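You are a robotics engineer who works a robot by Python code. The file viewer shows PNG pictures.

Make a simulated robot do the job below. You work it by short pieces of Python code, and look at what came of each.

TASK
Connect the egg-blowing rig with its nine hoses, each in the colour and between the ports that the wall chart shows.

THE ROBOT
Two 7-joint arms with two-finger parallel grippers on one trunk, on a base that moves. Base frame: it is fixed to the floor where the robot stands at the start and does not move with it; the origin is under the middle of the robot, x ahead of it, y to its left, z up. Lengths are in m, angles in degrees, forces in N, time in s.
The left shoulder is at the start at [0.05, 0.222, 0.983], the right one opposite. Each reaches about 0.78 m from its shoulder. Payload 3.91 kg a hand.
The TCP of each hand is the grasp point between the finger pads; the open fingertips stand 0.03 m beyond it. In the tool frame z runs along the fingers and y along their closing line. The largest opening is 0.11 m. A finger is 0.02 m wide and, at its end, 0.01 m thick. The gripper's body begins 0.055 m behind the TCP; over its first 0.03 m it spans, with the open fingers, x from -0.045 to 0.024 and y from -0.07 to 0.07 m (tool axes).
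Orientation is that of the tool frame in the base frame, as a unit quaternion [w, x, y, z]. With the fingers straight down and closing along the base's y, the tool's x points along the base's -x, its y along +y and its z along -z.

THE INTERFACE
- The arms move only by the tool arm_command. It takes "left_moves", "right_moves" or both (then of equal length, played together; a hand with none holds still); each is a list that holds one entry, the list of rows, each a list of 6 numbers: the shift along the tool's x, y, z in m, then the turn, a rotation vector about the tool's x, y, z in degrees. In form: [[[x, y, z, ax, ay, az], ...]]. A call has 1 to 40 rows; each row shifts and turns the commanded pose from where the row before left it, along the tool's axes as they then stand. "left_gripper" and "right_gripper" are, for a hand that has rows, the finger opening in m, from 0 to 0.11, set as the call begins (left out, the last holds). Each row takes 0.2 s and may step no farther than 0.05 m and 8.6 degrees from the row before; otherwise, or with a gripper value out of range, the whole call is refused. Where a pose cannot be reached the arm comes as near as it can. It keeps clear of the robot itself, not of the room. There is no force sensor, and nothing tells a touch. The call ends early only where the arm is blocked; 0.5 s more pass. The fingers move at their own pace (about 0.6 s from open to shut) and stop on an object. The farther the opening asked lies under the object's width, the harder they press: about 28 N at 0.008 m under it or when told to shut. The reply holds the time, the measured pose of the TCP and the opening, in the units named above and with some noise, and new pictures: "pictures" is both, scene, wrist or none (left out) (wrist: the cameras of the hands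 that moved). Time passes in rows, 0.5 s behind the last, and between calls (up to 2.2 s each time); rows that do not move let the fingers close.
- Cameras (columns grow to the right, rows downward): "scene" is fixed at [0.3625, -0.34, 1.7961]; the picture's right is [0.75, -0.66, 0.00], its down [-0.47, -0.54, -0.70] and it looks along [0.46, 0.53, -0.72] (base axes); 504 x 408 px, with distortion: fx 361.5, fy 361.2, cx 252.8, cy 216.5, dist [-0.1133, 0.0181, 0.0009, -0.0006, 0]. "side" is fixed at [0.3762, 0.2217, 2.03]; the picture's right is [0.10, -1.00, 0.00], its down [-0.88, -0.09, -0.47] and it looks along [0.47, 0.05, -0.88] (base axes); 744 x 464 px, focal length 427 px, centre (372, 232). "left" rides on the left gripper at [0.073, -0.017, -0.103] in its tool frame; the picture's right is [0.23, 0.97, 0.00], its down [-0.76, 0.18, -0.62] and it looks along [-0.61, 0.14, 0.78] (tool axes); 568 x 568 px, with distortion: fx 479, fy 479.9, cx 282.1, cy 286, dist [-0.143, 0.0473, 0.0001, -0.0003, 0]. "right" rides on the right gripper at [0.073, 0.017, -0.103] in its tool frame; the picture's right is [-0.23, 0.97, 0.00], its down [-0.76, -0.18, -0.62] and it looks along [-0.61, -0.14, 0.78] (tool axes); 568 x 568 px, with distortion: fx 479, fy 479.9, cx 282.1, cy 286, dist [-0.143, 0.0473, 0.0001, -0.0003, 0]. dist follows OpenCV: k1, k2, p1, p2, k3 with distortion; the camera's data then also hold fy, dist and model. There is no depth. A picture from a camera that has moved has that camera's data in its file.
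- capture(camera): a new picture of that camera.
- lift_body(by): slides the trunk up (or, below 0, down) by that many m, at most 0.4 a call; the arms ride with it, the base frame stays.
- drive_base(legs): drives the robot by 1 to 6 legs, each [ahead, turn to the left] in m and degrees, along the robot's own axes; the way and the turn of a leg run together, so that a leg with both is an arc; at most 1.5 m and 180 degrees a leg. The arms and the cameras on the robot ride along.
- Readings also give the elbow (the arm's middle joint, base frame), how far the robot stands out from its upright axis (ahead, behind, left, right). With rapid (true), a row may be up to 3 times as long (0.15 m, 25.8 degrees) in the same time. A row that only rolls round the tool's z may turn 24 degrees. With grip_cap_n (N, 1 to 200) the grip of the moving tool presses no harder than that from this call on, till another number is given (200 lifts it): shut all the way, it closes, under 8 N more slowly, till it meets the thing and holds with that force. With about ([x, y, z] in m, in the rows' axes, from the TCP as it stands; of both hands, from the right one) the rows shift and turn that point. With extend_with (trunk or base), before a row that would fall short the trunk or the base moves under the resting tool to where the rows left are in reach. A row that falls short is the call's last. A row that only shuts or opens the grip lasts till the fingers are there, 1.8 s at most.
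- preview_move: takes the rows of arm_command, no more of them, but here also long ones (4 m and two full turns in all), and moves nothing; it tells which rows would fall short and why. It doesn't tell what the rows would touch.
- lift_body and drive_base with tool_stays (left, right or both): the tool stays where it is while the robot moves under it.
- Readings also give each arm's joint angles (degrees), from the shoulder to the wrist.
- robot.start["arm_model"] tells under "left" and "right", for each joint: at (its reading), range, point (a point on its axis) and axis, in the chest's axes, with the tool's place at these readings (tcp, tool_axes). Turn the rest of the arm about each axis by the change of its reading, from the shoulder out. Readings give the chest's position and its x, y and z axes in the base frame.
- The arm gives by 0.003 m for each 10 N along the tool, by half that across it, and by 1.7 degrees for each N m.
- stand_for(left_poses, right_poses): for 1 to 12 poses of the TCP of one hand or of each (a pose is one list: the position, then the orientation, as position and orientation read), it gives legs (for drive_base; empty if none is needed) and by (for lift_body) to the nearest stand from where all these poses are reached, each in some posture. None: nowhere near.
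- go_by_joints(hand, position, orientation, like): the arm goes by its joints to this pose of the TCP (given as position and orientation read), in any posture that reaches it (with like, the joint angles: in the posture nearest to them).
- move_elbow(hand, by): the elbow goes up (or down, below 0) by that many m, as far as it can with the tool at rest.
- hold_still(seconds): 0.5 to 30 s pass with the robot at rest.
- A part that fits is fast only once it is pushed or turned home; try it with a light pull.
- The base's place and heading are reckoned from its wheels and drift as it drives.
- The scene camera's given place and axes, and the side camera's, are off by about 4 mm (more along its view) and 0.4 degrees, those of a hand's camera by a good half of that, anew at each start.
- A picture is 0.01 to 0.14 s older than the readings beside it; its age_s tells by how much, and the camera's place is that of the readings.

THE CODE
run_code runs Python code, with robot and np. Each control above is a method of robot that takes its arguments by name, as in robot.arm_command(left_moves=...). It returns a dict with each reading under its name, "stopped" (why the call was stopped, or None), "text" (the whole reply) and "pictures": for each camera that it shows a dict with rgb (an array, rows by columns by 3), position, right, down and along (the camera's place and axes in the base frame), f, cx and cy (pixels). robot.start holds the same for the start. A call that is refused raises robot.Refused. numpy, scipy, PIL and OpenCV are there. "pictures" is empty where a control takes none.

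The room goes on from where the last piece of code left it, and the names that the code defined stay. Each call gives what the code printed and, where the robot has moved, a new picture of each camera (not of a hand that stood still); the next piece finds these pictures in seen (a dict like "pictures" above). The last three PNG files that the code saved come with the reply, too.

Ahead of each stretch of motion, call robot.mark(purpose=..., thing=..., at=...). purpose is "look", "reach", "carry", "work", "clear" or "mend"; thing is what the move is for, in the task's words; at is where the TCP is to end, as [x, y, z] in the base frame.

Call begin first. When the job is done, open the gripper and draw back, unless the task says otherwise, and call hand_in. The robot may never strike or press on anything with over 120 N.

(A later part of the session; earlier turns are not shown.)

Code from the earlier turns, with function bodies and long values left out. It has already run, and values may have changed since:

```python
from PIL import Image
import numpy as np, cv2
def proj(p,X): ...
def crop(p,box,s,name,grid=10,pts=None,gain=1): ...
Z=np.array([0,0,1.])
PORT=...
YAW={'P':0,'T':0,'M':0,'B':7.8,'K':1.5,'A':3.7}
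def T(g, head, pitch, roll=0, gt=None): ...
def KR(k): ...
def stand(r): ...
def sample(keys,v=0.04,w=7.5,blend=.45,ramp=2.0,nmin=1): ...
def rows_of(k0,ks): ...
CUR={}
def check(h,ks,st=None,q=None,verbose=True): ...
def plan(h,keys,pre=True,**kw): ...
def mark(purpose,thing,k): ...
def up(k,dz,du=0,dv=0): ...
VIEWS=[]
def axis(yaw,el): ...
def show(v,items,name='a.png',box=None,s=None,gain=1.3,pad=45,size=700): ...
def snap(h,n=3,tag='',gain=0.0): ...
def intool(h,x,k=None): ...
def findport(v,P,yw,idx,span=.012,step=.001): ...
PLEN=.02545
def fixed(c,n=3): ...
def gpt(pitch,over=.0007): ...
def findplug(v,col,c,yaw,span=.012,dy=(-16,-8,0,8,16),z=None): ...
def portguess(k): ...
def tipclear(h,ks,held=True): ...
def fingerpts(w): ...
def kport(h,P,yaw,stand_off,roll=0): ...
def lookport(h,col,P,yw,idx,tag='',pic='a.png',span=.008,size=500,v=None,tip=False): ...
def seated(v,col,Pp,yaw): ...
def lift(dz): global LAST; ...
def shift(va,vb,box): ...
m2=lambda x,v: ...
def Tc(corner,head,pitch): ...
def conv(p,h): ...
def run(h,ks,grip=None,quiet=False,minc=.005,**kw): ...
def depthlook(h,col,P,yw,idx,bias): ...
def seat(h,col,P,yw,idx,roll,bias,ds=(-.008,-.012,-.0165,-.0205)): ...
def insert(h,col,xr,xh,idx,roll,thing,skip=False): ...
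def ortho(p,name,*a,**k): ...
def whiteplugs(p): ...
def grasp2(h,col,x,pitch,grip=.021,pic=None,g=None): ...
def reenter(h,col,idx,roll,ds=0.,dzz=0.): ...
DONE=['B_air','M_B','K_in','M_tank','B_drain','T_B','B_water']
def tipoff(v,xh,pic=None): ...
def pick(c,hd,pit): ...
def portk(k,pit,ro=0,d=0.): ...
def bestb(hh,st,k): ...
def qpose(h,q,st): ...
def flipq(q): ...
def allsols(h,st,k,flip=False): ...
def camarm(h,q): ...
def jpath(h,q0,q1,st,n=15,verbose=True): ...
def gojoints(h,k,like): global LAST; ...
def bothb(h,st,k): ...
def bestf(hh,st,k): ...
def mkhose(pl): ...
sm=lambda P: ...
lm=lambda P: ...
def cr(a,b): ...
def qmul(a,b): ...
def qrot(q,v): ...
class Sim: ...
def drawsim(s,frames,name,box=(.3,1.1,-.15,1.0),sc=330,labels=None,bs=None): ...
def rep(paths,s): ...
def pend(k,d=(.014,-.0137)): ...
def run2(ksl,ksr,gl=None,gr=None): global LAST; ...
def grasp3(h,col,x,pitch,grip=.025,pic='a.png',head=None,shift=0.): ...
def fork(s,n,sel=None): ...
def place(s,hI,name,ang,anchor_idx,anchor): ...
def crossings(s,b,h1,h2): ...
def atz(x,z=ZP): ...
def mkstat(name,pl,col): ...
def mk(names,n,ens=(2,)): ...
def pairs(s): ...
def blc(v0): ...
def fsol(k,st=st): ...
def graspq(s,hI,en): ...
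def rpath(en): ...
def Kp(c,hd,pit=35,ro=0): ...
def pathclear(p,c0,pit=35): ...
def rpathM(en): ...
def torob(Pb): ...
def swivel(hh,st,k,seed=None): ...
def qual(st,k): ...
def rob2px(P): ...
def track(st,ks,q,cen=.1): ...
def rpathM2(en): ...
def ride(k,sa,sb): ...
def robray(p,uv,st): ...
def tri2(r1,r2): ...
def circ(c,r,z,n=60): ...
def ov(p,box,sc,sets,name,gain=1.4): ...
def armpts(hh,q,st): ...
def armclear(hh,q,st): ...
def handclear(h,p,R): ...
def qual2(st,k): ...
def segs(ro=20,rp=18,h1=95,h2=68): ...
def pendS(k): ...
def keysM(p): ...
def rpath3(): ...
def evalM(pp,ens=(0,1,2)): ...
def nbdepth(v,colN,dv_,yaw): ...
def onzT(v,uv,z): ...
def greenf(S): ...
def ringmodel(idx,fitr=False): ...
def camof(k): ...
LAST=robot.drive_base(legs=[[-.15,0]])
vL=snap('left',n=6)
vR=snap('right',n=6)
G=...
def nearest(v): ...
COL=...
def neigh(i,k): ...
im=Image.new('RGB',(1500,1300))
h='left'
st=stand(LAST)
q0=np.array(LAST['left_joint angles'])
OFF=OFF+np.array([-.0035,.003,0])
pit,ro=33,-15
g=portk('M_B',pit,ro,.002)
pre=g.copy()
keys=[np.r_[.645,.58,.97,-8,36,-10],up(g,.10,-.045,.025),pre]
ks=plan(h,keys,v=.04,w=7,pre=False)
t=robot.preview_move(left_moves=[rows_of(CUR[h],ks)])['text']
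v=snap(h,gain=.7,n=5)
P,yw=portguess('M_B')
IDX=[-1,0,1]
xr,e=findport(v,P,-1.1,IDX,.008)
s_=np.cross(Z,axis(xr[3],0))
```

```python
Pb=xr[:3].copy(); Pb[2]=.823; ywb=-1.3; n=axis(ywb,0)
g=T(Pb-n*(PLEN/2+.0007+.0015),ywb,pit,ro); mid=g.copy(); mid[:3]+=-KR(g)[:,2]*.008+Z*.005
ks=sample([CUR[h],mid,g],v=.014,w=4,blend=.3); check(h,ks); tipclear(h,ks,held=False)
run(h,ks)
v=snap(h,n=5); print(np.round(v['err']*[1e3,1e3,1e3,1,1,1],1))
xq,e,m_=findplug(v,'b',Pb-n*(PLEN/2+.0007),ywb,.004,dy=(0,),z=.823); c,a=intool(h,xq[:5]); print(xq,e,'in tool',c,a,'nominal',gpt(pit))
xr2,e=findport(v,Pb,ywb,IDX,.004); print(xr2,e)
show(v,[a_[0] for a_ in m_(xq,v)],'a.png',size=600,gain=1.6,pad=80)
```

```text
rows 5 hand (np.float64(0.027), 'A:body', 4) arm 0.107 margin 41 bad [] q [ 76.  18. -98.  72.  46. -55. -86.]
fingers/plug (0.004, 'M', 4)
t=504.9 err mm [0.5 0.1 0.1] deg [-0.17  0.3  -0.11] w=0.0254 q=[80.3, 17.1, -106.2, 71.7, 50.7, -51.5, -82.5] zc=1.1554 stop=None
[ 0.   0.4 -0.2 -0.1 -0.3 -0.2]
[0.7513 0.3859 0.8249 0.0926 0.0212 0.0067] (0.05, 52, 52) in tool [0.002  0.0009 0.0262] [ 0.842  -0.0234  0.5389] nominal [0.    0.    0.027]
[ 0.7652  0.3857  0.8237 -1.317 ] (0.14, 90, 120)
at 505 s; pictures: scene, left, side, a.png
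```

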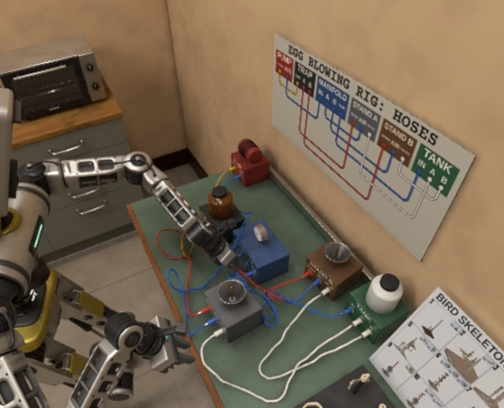

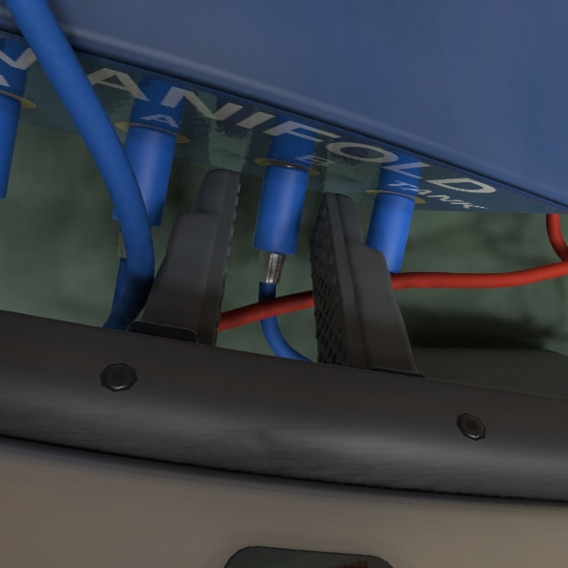

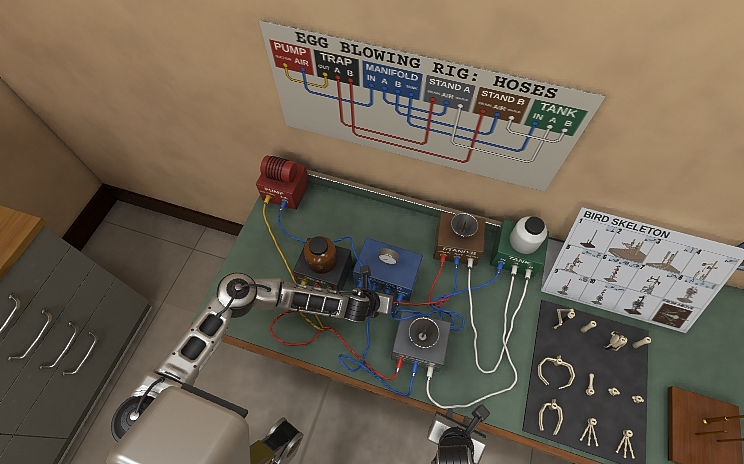

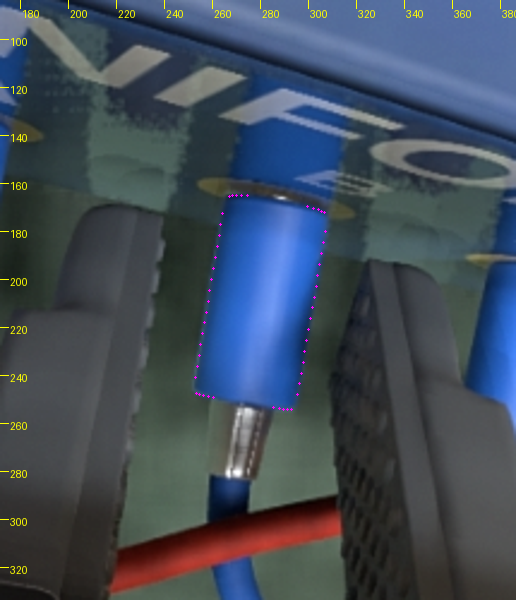

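```python
k0=CUR[h].copy(); k0[:3]+=KR(k0)[:,1]*.0012
def along(d): k=k0.copy(); k[:3]+=n*d; return k
mark('work','blue hose plug into manifold port B',along(.0007))
run(h,[k0,k0,k0],grip=0.)
assert .011<LAST['left_gripper_width']<.0145
run(h,[along(d) for d in (.003,.006,.0085)],quiet=True)
def depths(tag):
    v=snap(h,n=5); Pg=Pb+(v['cmd'][:3]-k0[:3])-n*.0007; xr2,e=findport(v,Pg,ywb,IDX,.003); s_=np.cross(Z,axis(xr2[3],0))
    print(tag,np.round(v['err'][:3]*1e3,1),xr2,e,[(nm,seated(v,'b',xr2[:3]+s_*.042*i,xr2[3])[::2]) for nm,i in (('A',1),('B',0),('tank',-1))]); return v
v1=depths('pressed')
run(h,[along(d) for d in (.003,-.0015)],quiet=True)
v2=depths('pulled')
im=Image.new('RGB',(1400,1200))
for j,vv_ in enumerate((v,v1,v2)): im.paste(crop(vv_,(105,115,435,205),4.2,None,gain=1.8,grid=0),(0,j*400))
im.save('a.png')
```

```text
t=506.4 err mm [-0.8  0.9 -0.1] deg [-0.11  0.43  0.01] w=0.0126 q=[80.3, 16.9, -106.1, 71.6, 50.7, -51.8, -82.2] zc=1.1554 stop=None
pressed [-8.   0.2  0. ] [ 0.7737  0.3851  0.8237 -1.5003] (0.21, 76, 120) [('A', (array([13.39, -0.04,  0.55]), (0.11, 38, 52))), ('B', (array([13.18, -0.39,  0.59]), (0.31, 36, 52))), ('tank', (array([13.14, -0.15,  0.53]), (0.06, 47, 52)))]
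pulled [ 1.9  0.3 -0.3] [ 0.7638  0.3853  0.8238 -1.4513] (0.12, 77, 120) [('A', (array([13.4 , -0.  ,  0.57]), (0.2, 37, 52))), ('B', (array([13.12, -0.35,  0.56]), (0.29, 36, 52))), ('tank', (array([13.18,  0.03,  0.34]), (0.04, 47, 52)))]
at 508 s; pictures: scene, left, side, a.png
```

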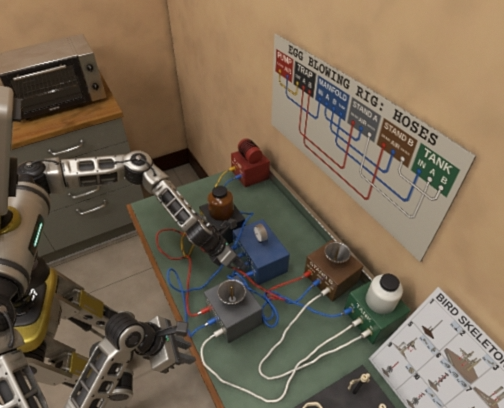

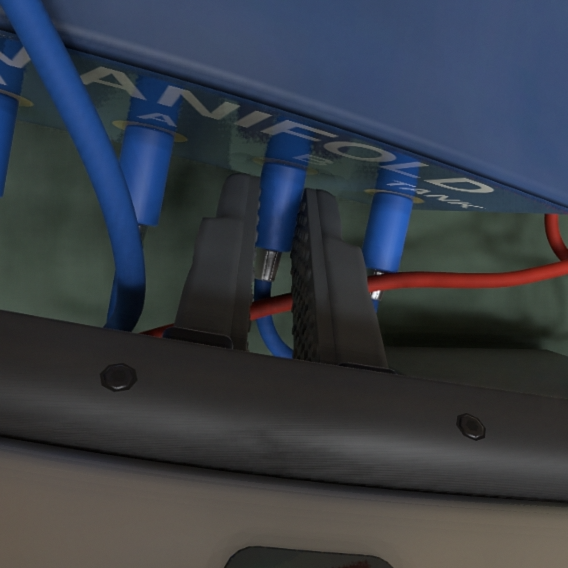

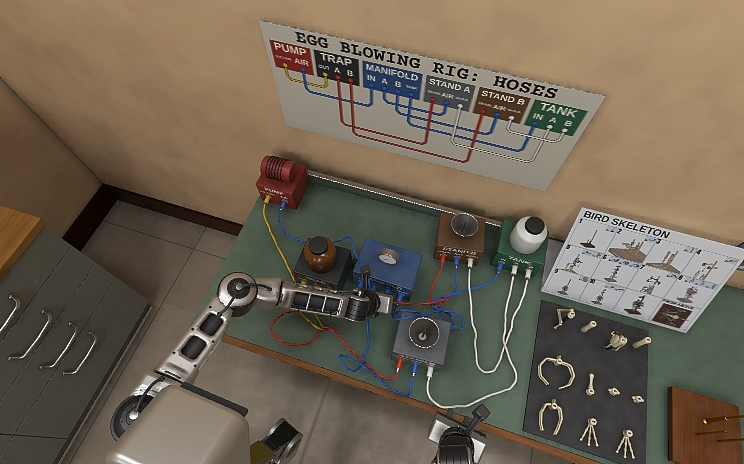

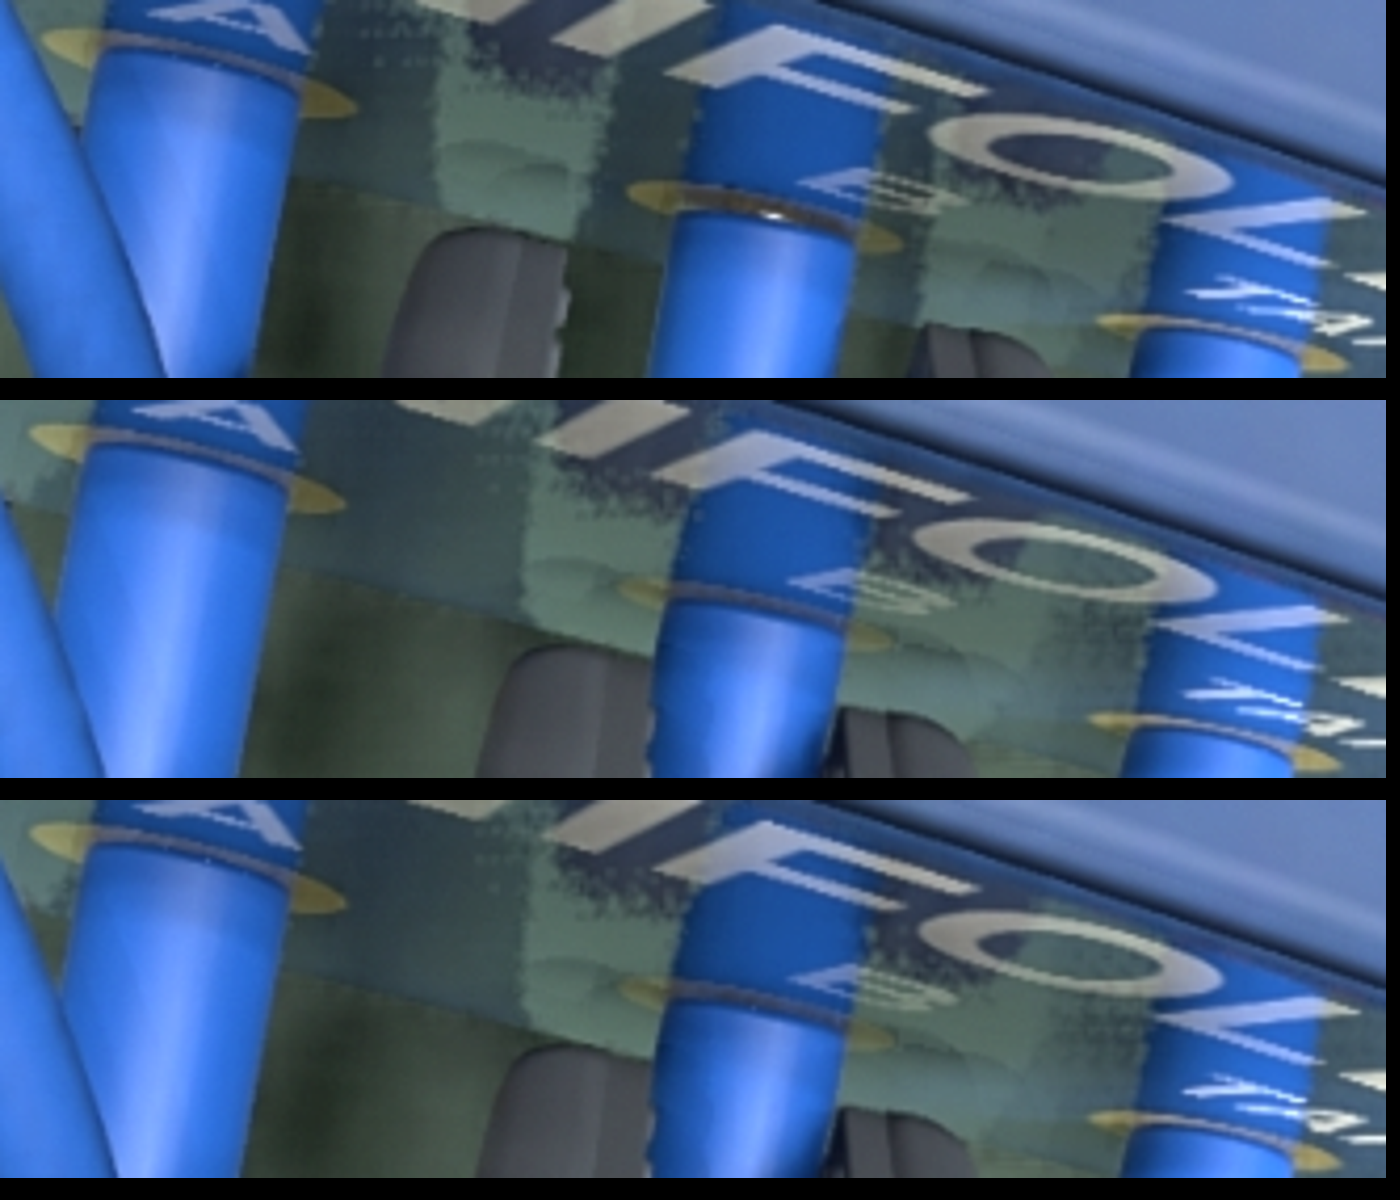

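```python
kn=along(.0006); k1=kn.copy(); k1[:3]+=-KR(kn)[:,2]*.022+Z*.018
fin=np.r_[.63,.46,.985,-6,38,-8]
ks=np.vstack([kn,kn,sample([kn,k1,up(kn,.10,-.05,.025),fin],v=.035,w=7)]); check(h,ks); tipclear(h,ks[3:],held=False)
t=robot.preview_move(left_moves=[rows_of(CUR[h],ks)])['text']; assert t.startswith('every'),t
mark('clear','blue hose at manifold port B',fin); run(h,ks,grip=.025)
vL=snap(h,n=8); ps=fixed('side',8); pc=fixed('scene',8)
for kk in ('M_in','M_A','M_B','M_tank'):
    xq,e,m_=findplug(vL,'b',portguess(kk)[0]-[.013,0,0],-1.3,.008,z=.8235); print(kk,np.round(xq[:4],4),e)
a=proj(vL,np.array([portguess('M_in')[0],portguess('M_tank')[0]])); print(a)
crop(vL,(int(a[0,0])-45,max(0,int(a[:,1].min())-45),min(568,int(a[1,0])+45),int(a[:,1].max())+110),4.5,'a.png',gain=1.7,grid=0)
crop(pc,(140,130,420,408),4,'b.png',gain=1.3,grid=0)
```

```text
rows 10 hand (np.float64(0.026), 'A:body', 0) arm 0.109 margin 28 bad [] q [ 90.  34. -96. 116.  49. -83. -78.]
fingers/plug (0.015, 'M', 0)
t=510.3 err mm [-0.5 -0.5 -0.9] deg [-0.26 -0.14 -0.02] w=0.0246 q=[99.1, 33.0, -105.4, 115.8, 52.5, -76.7, -73.0] zc=1.1587 stop=None
M_in [ 0.754   0.4697  0.8222 -1.5492] (0.06, 51, 52)
M_A [0.7492 0.427  0.8302 1.8742] (0.8, 27, 52)
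M_B [ 0.7518  0.3847  0.8213 -0.4447] (0.06, 50, 52)
M_tank [ 0.7513  0.343   0.8203 -3.1557] (0.14, 43, 52)
[[211.2477  33.2333]
 [396.2515  78.0053]]
at 510 s; pictures: scene, left, side, a.png, b.png
```

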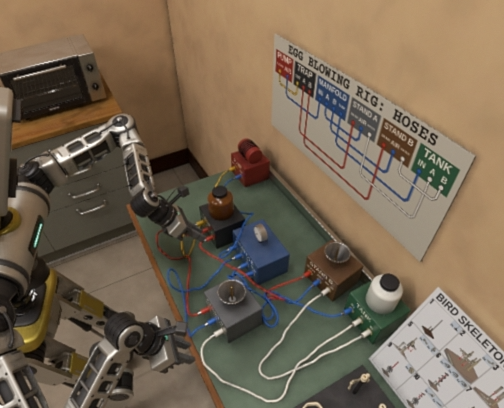

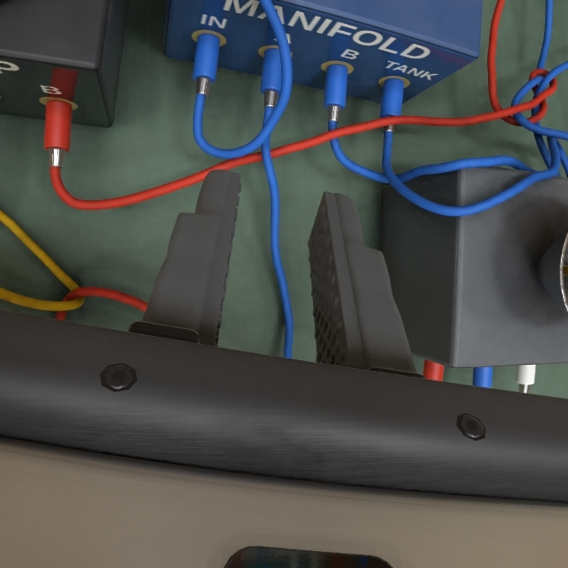

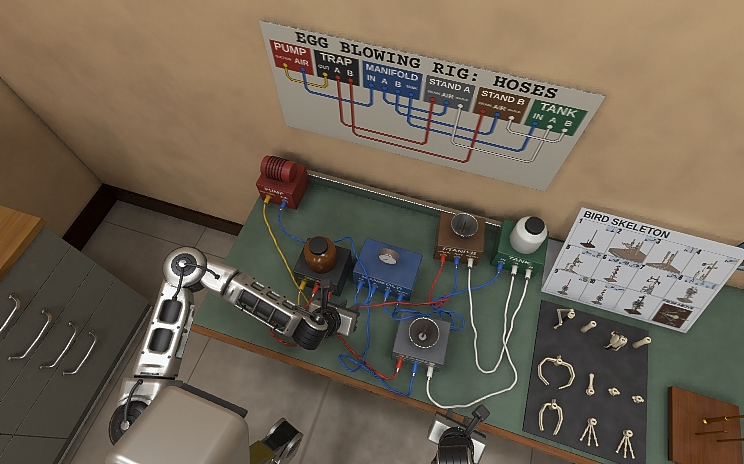

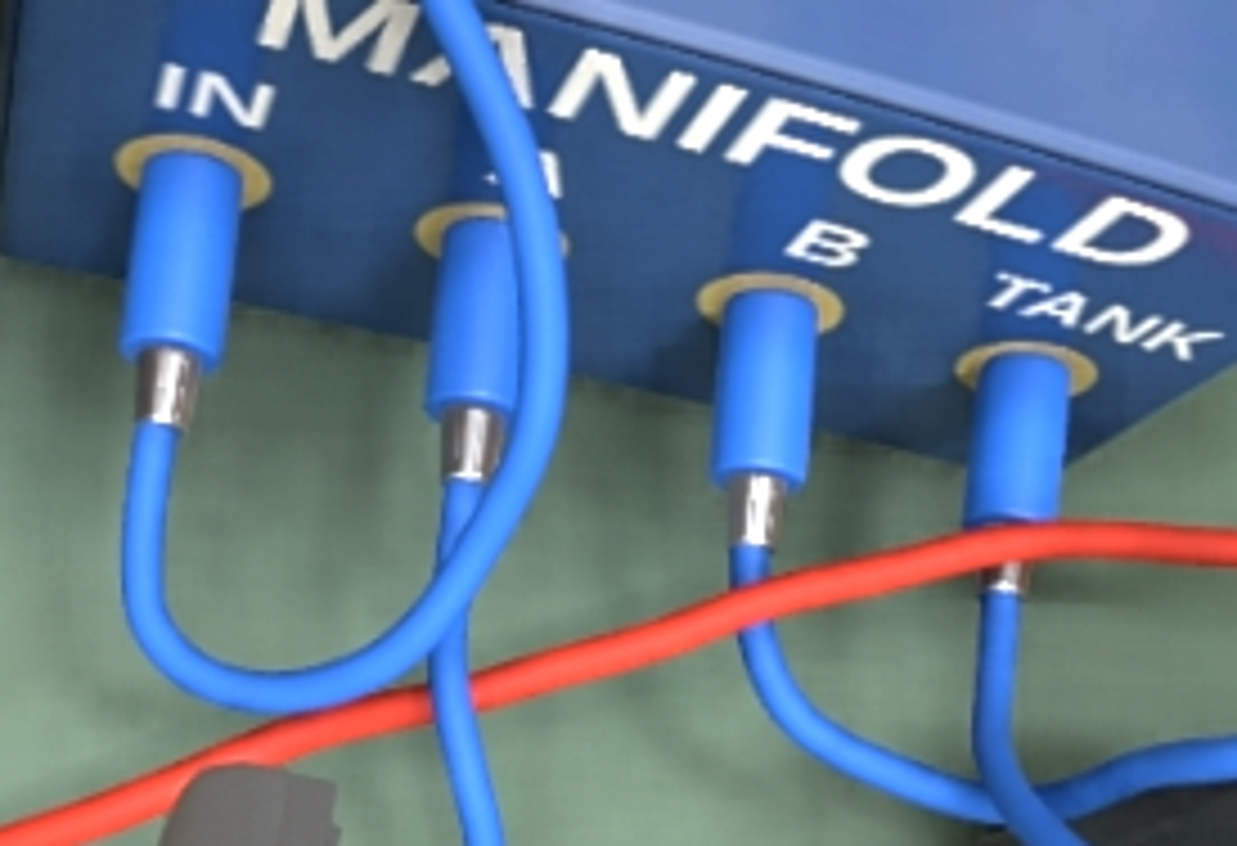

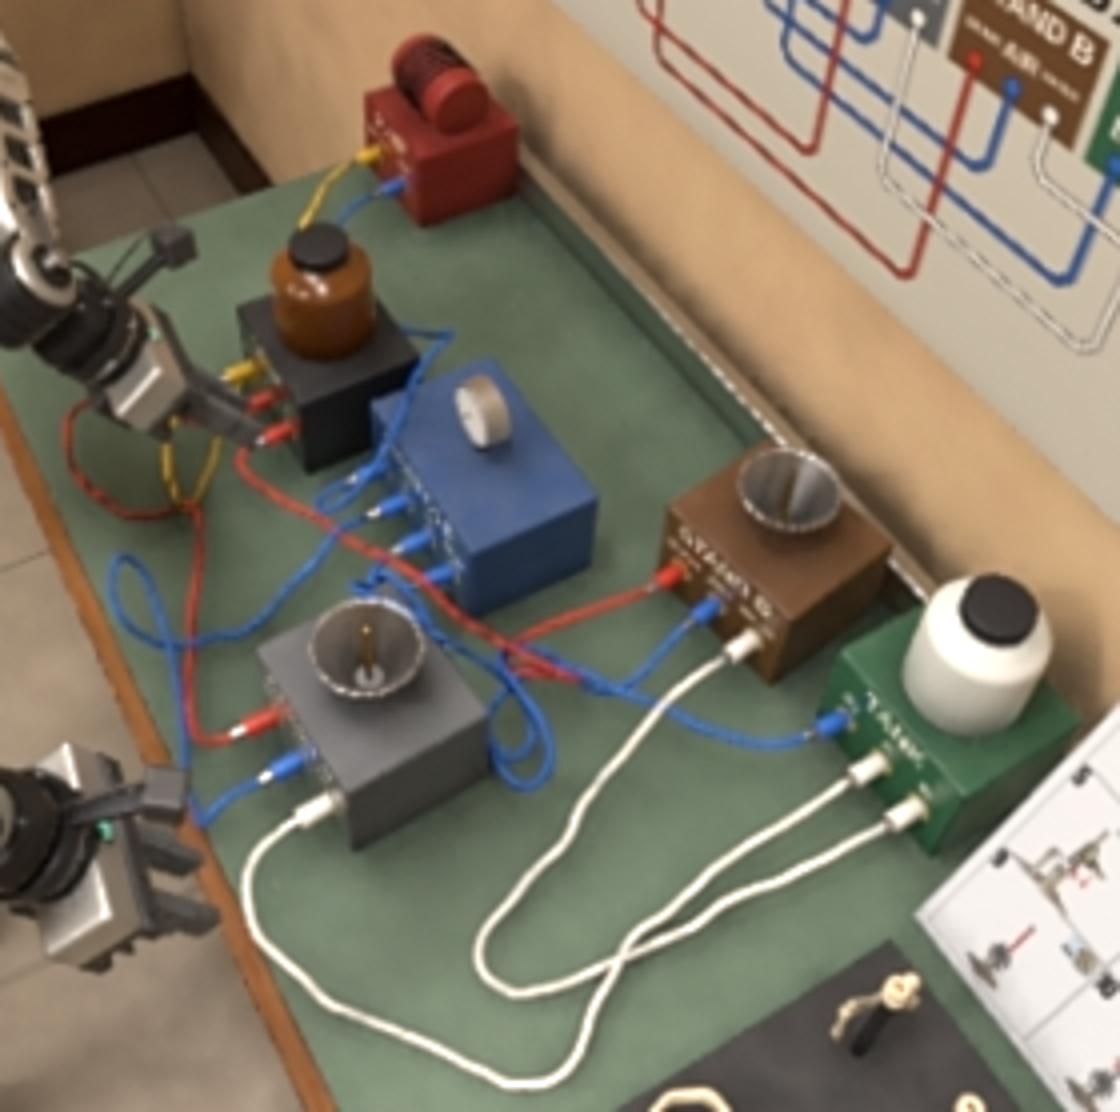

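Request:
hand_in()

```text
Handed in.
```

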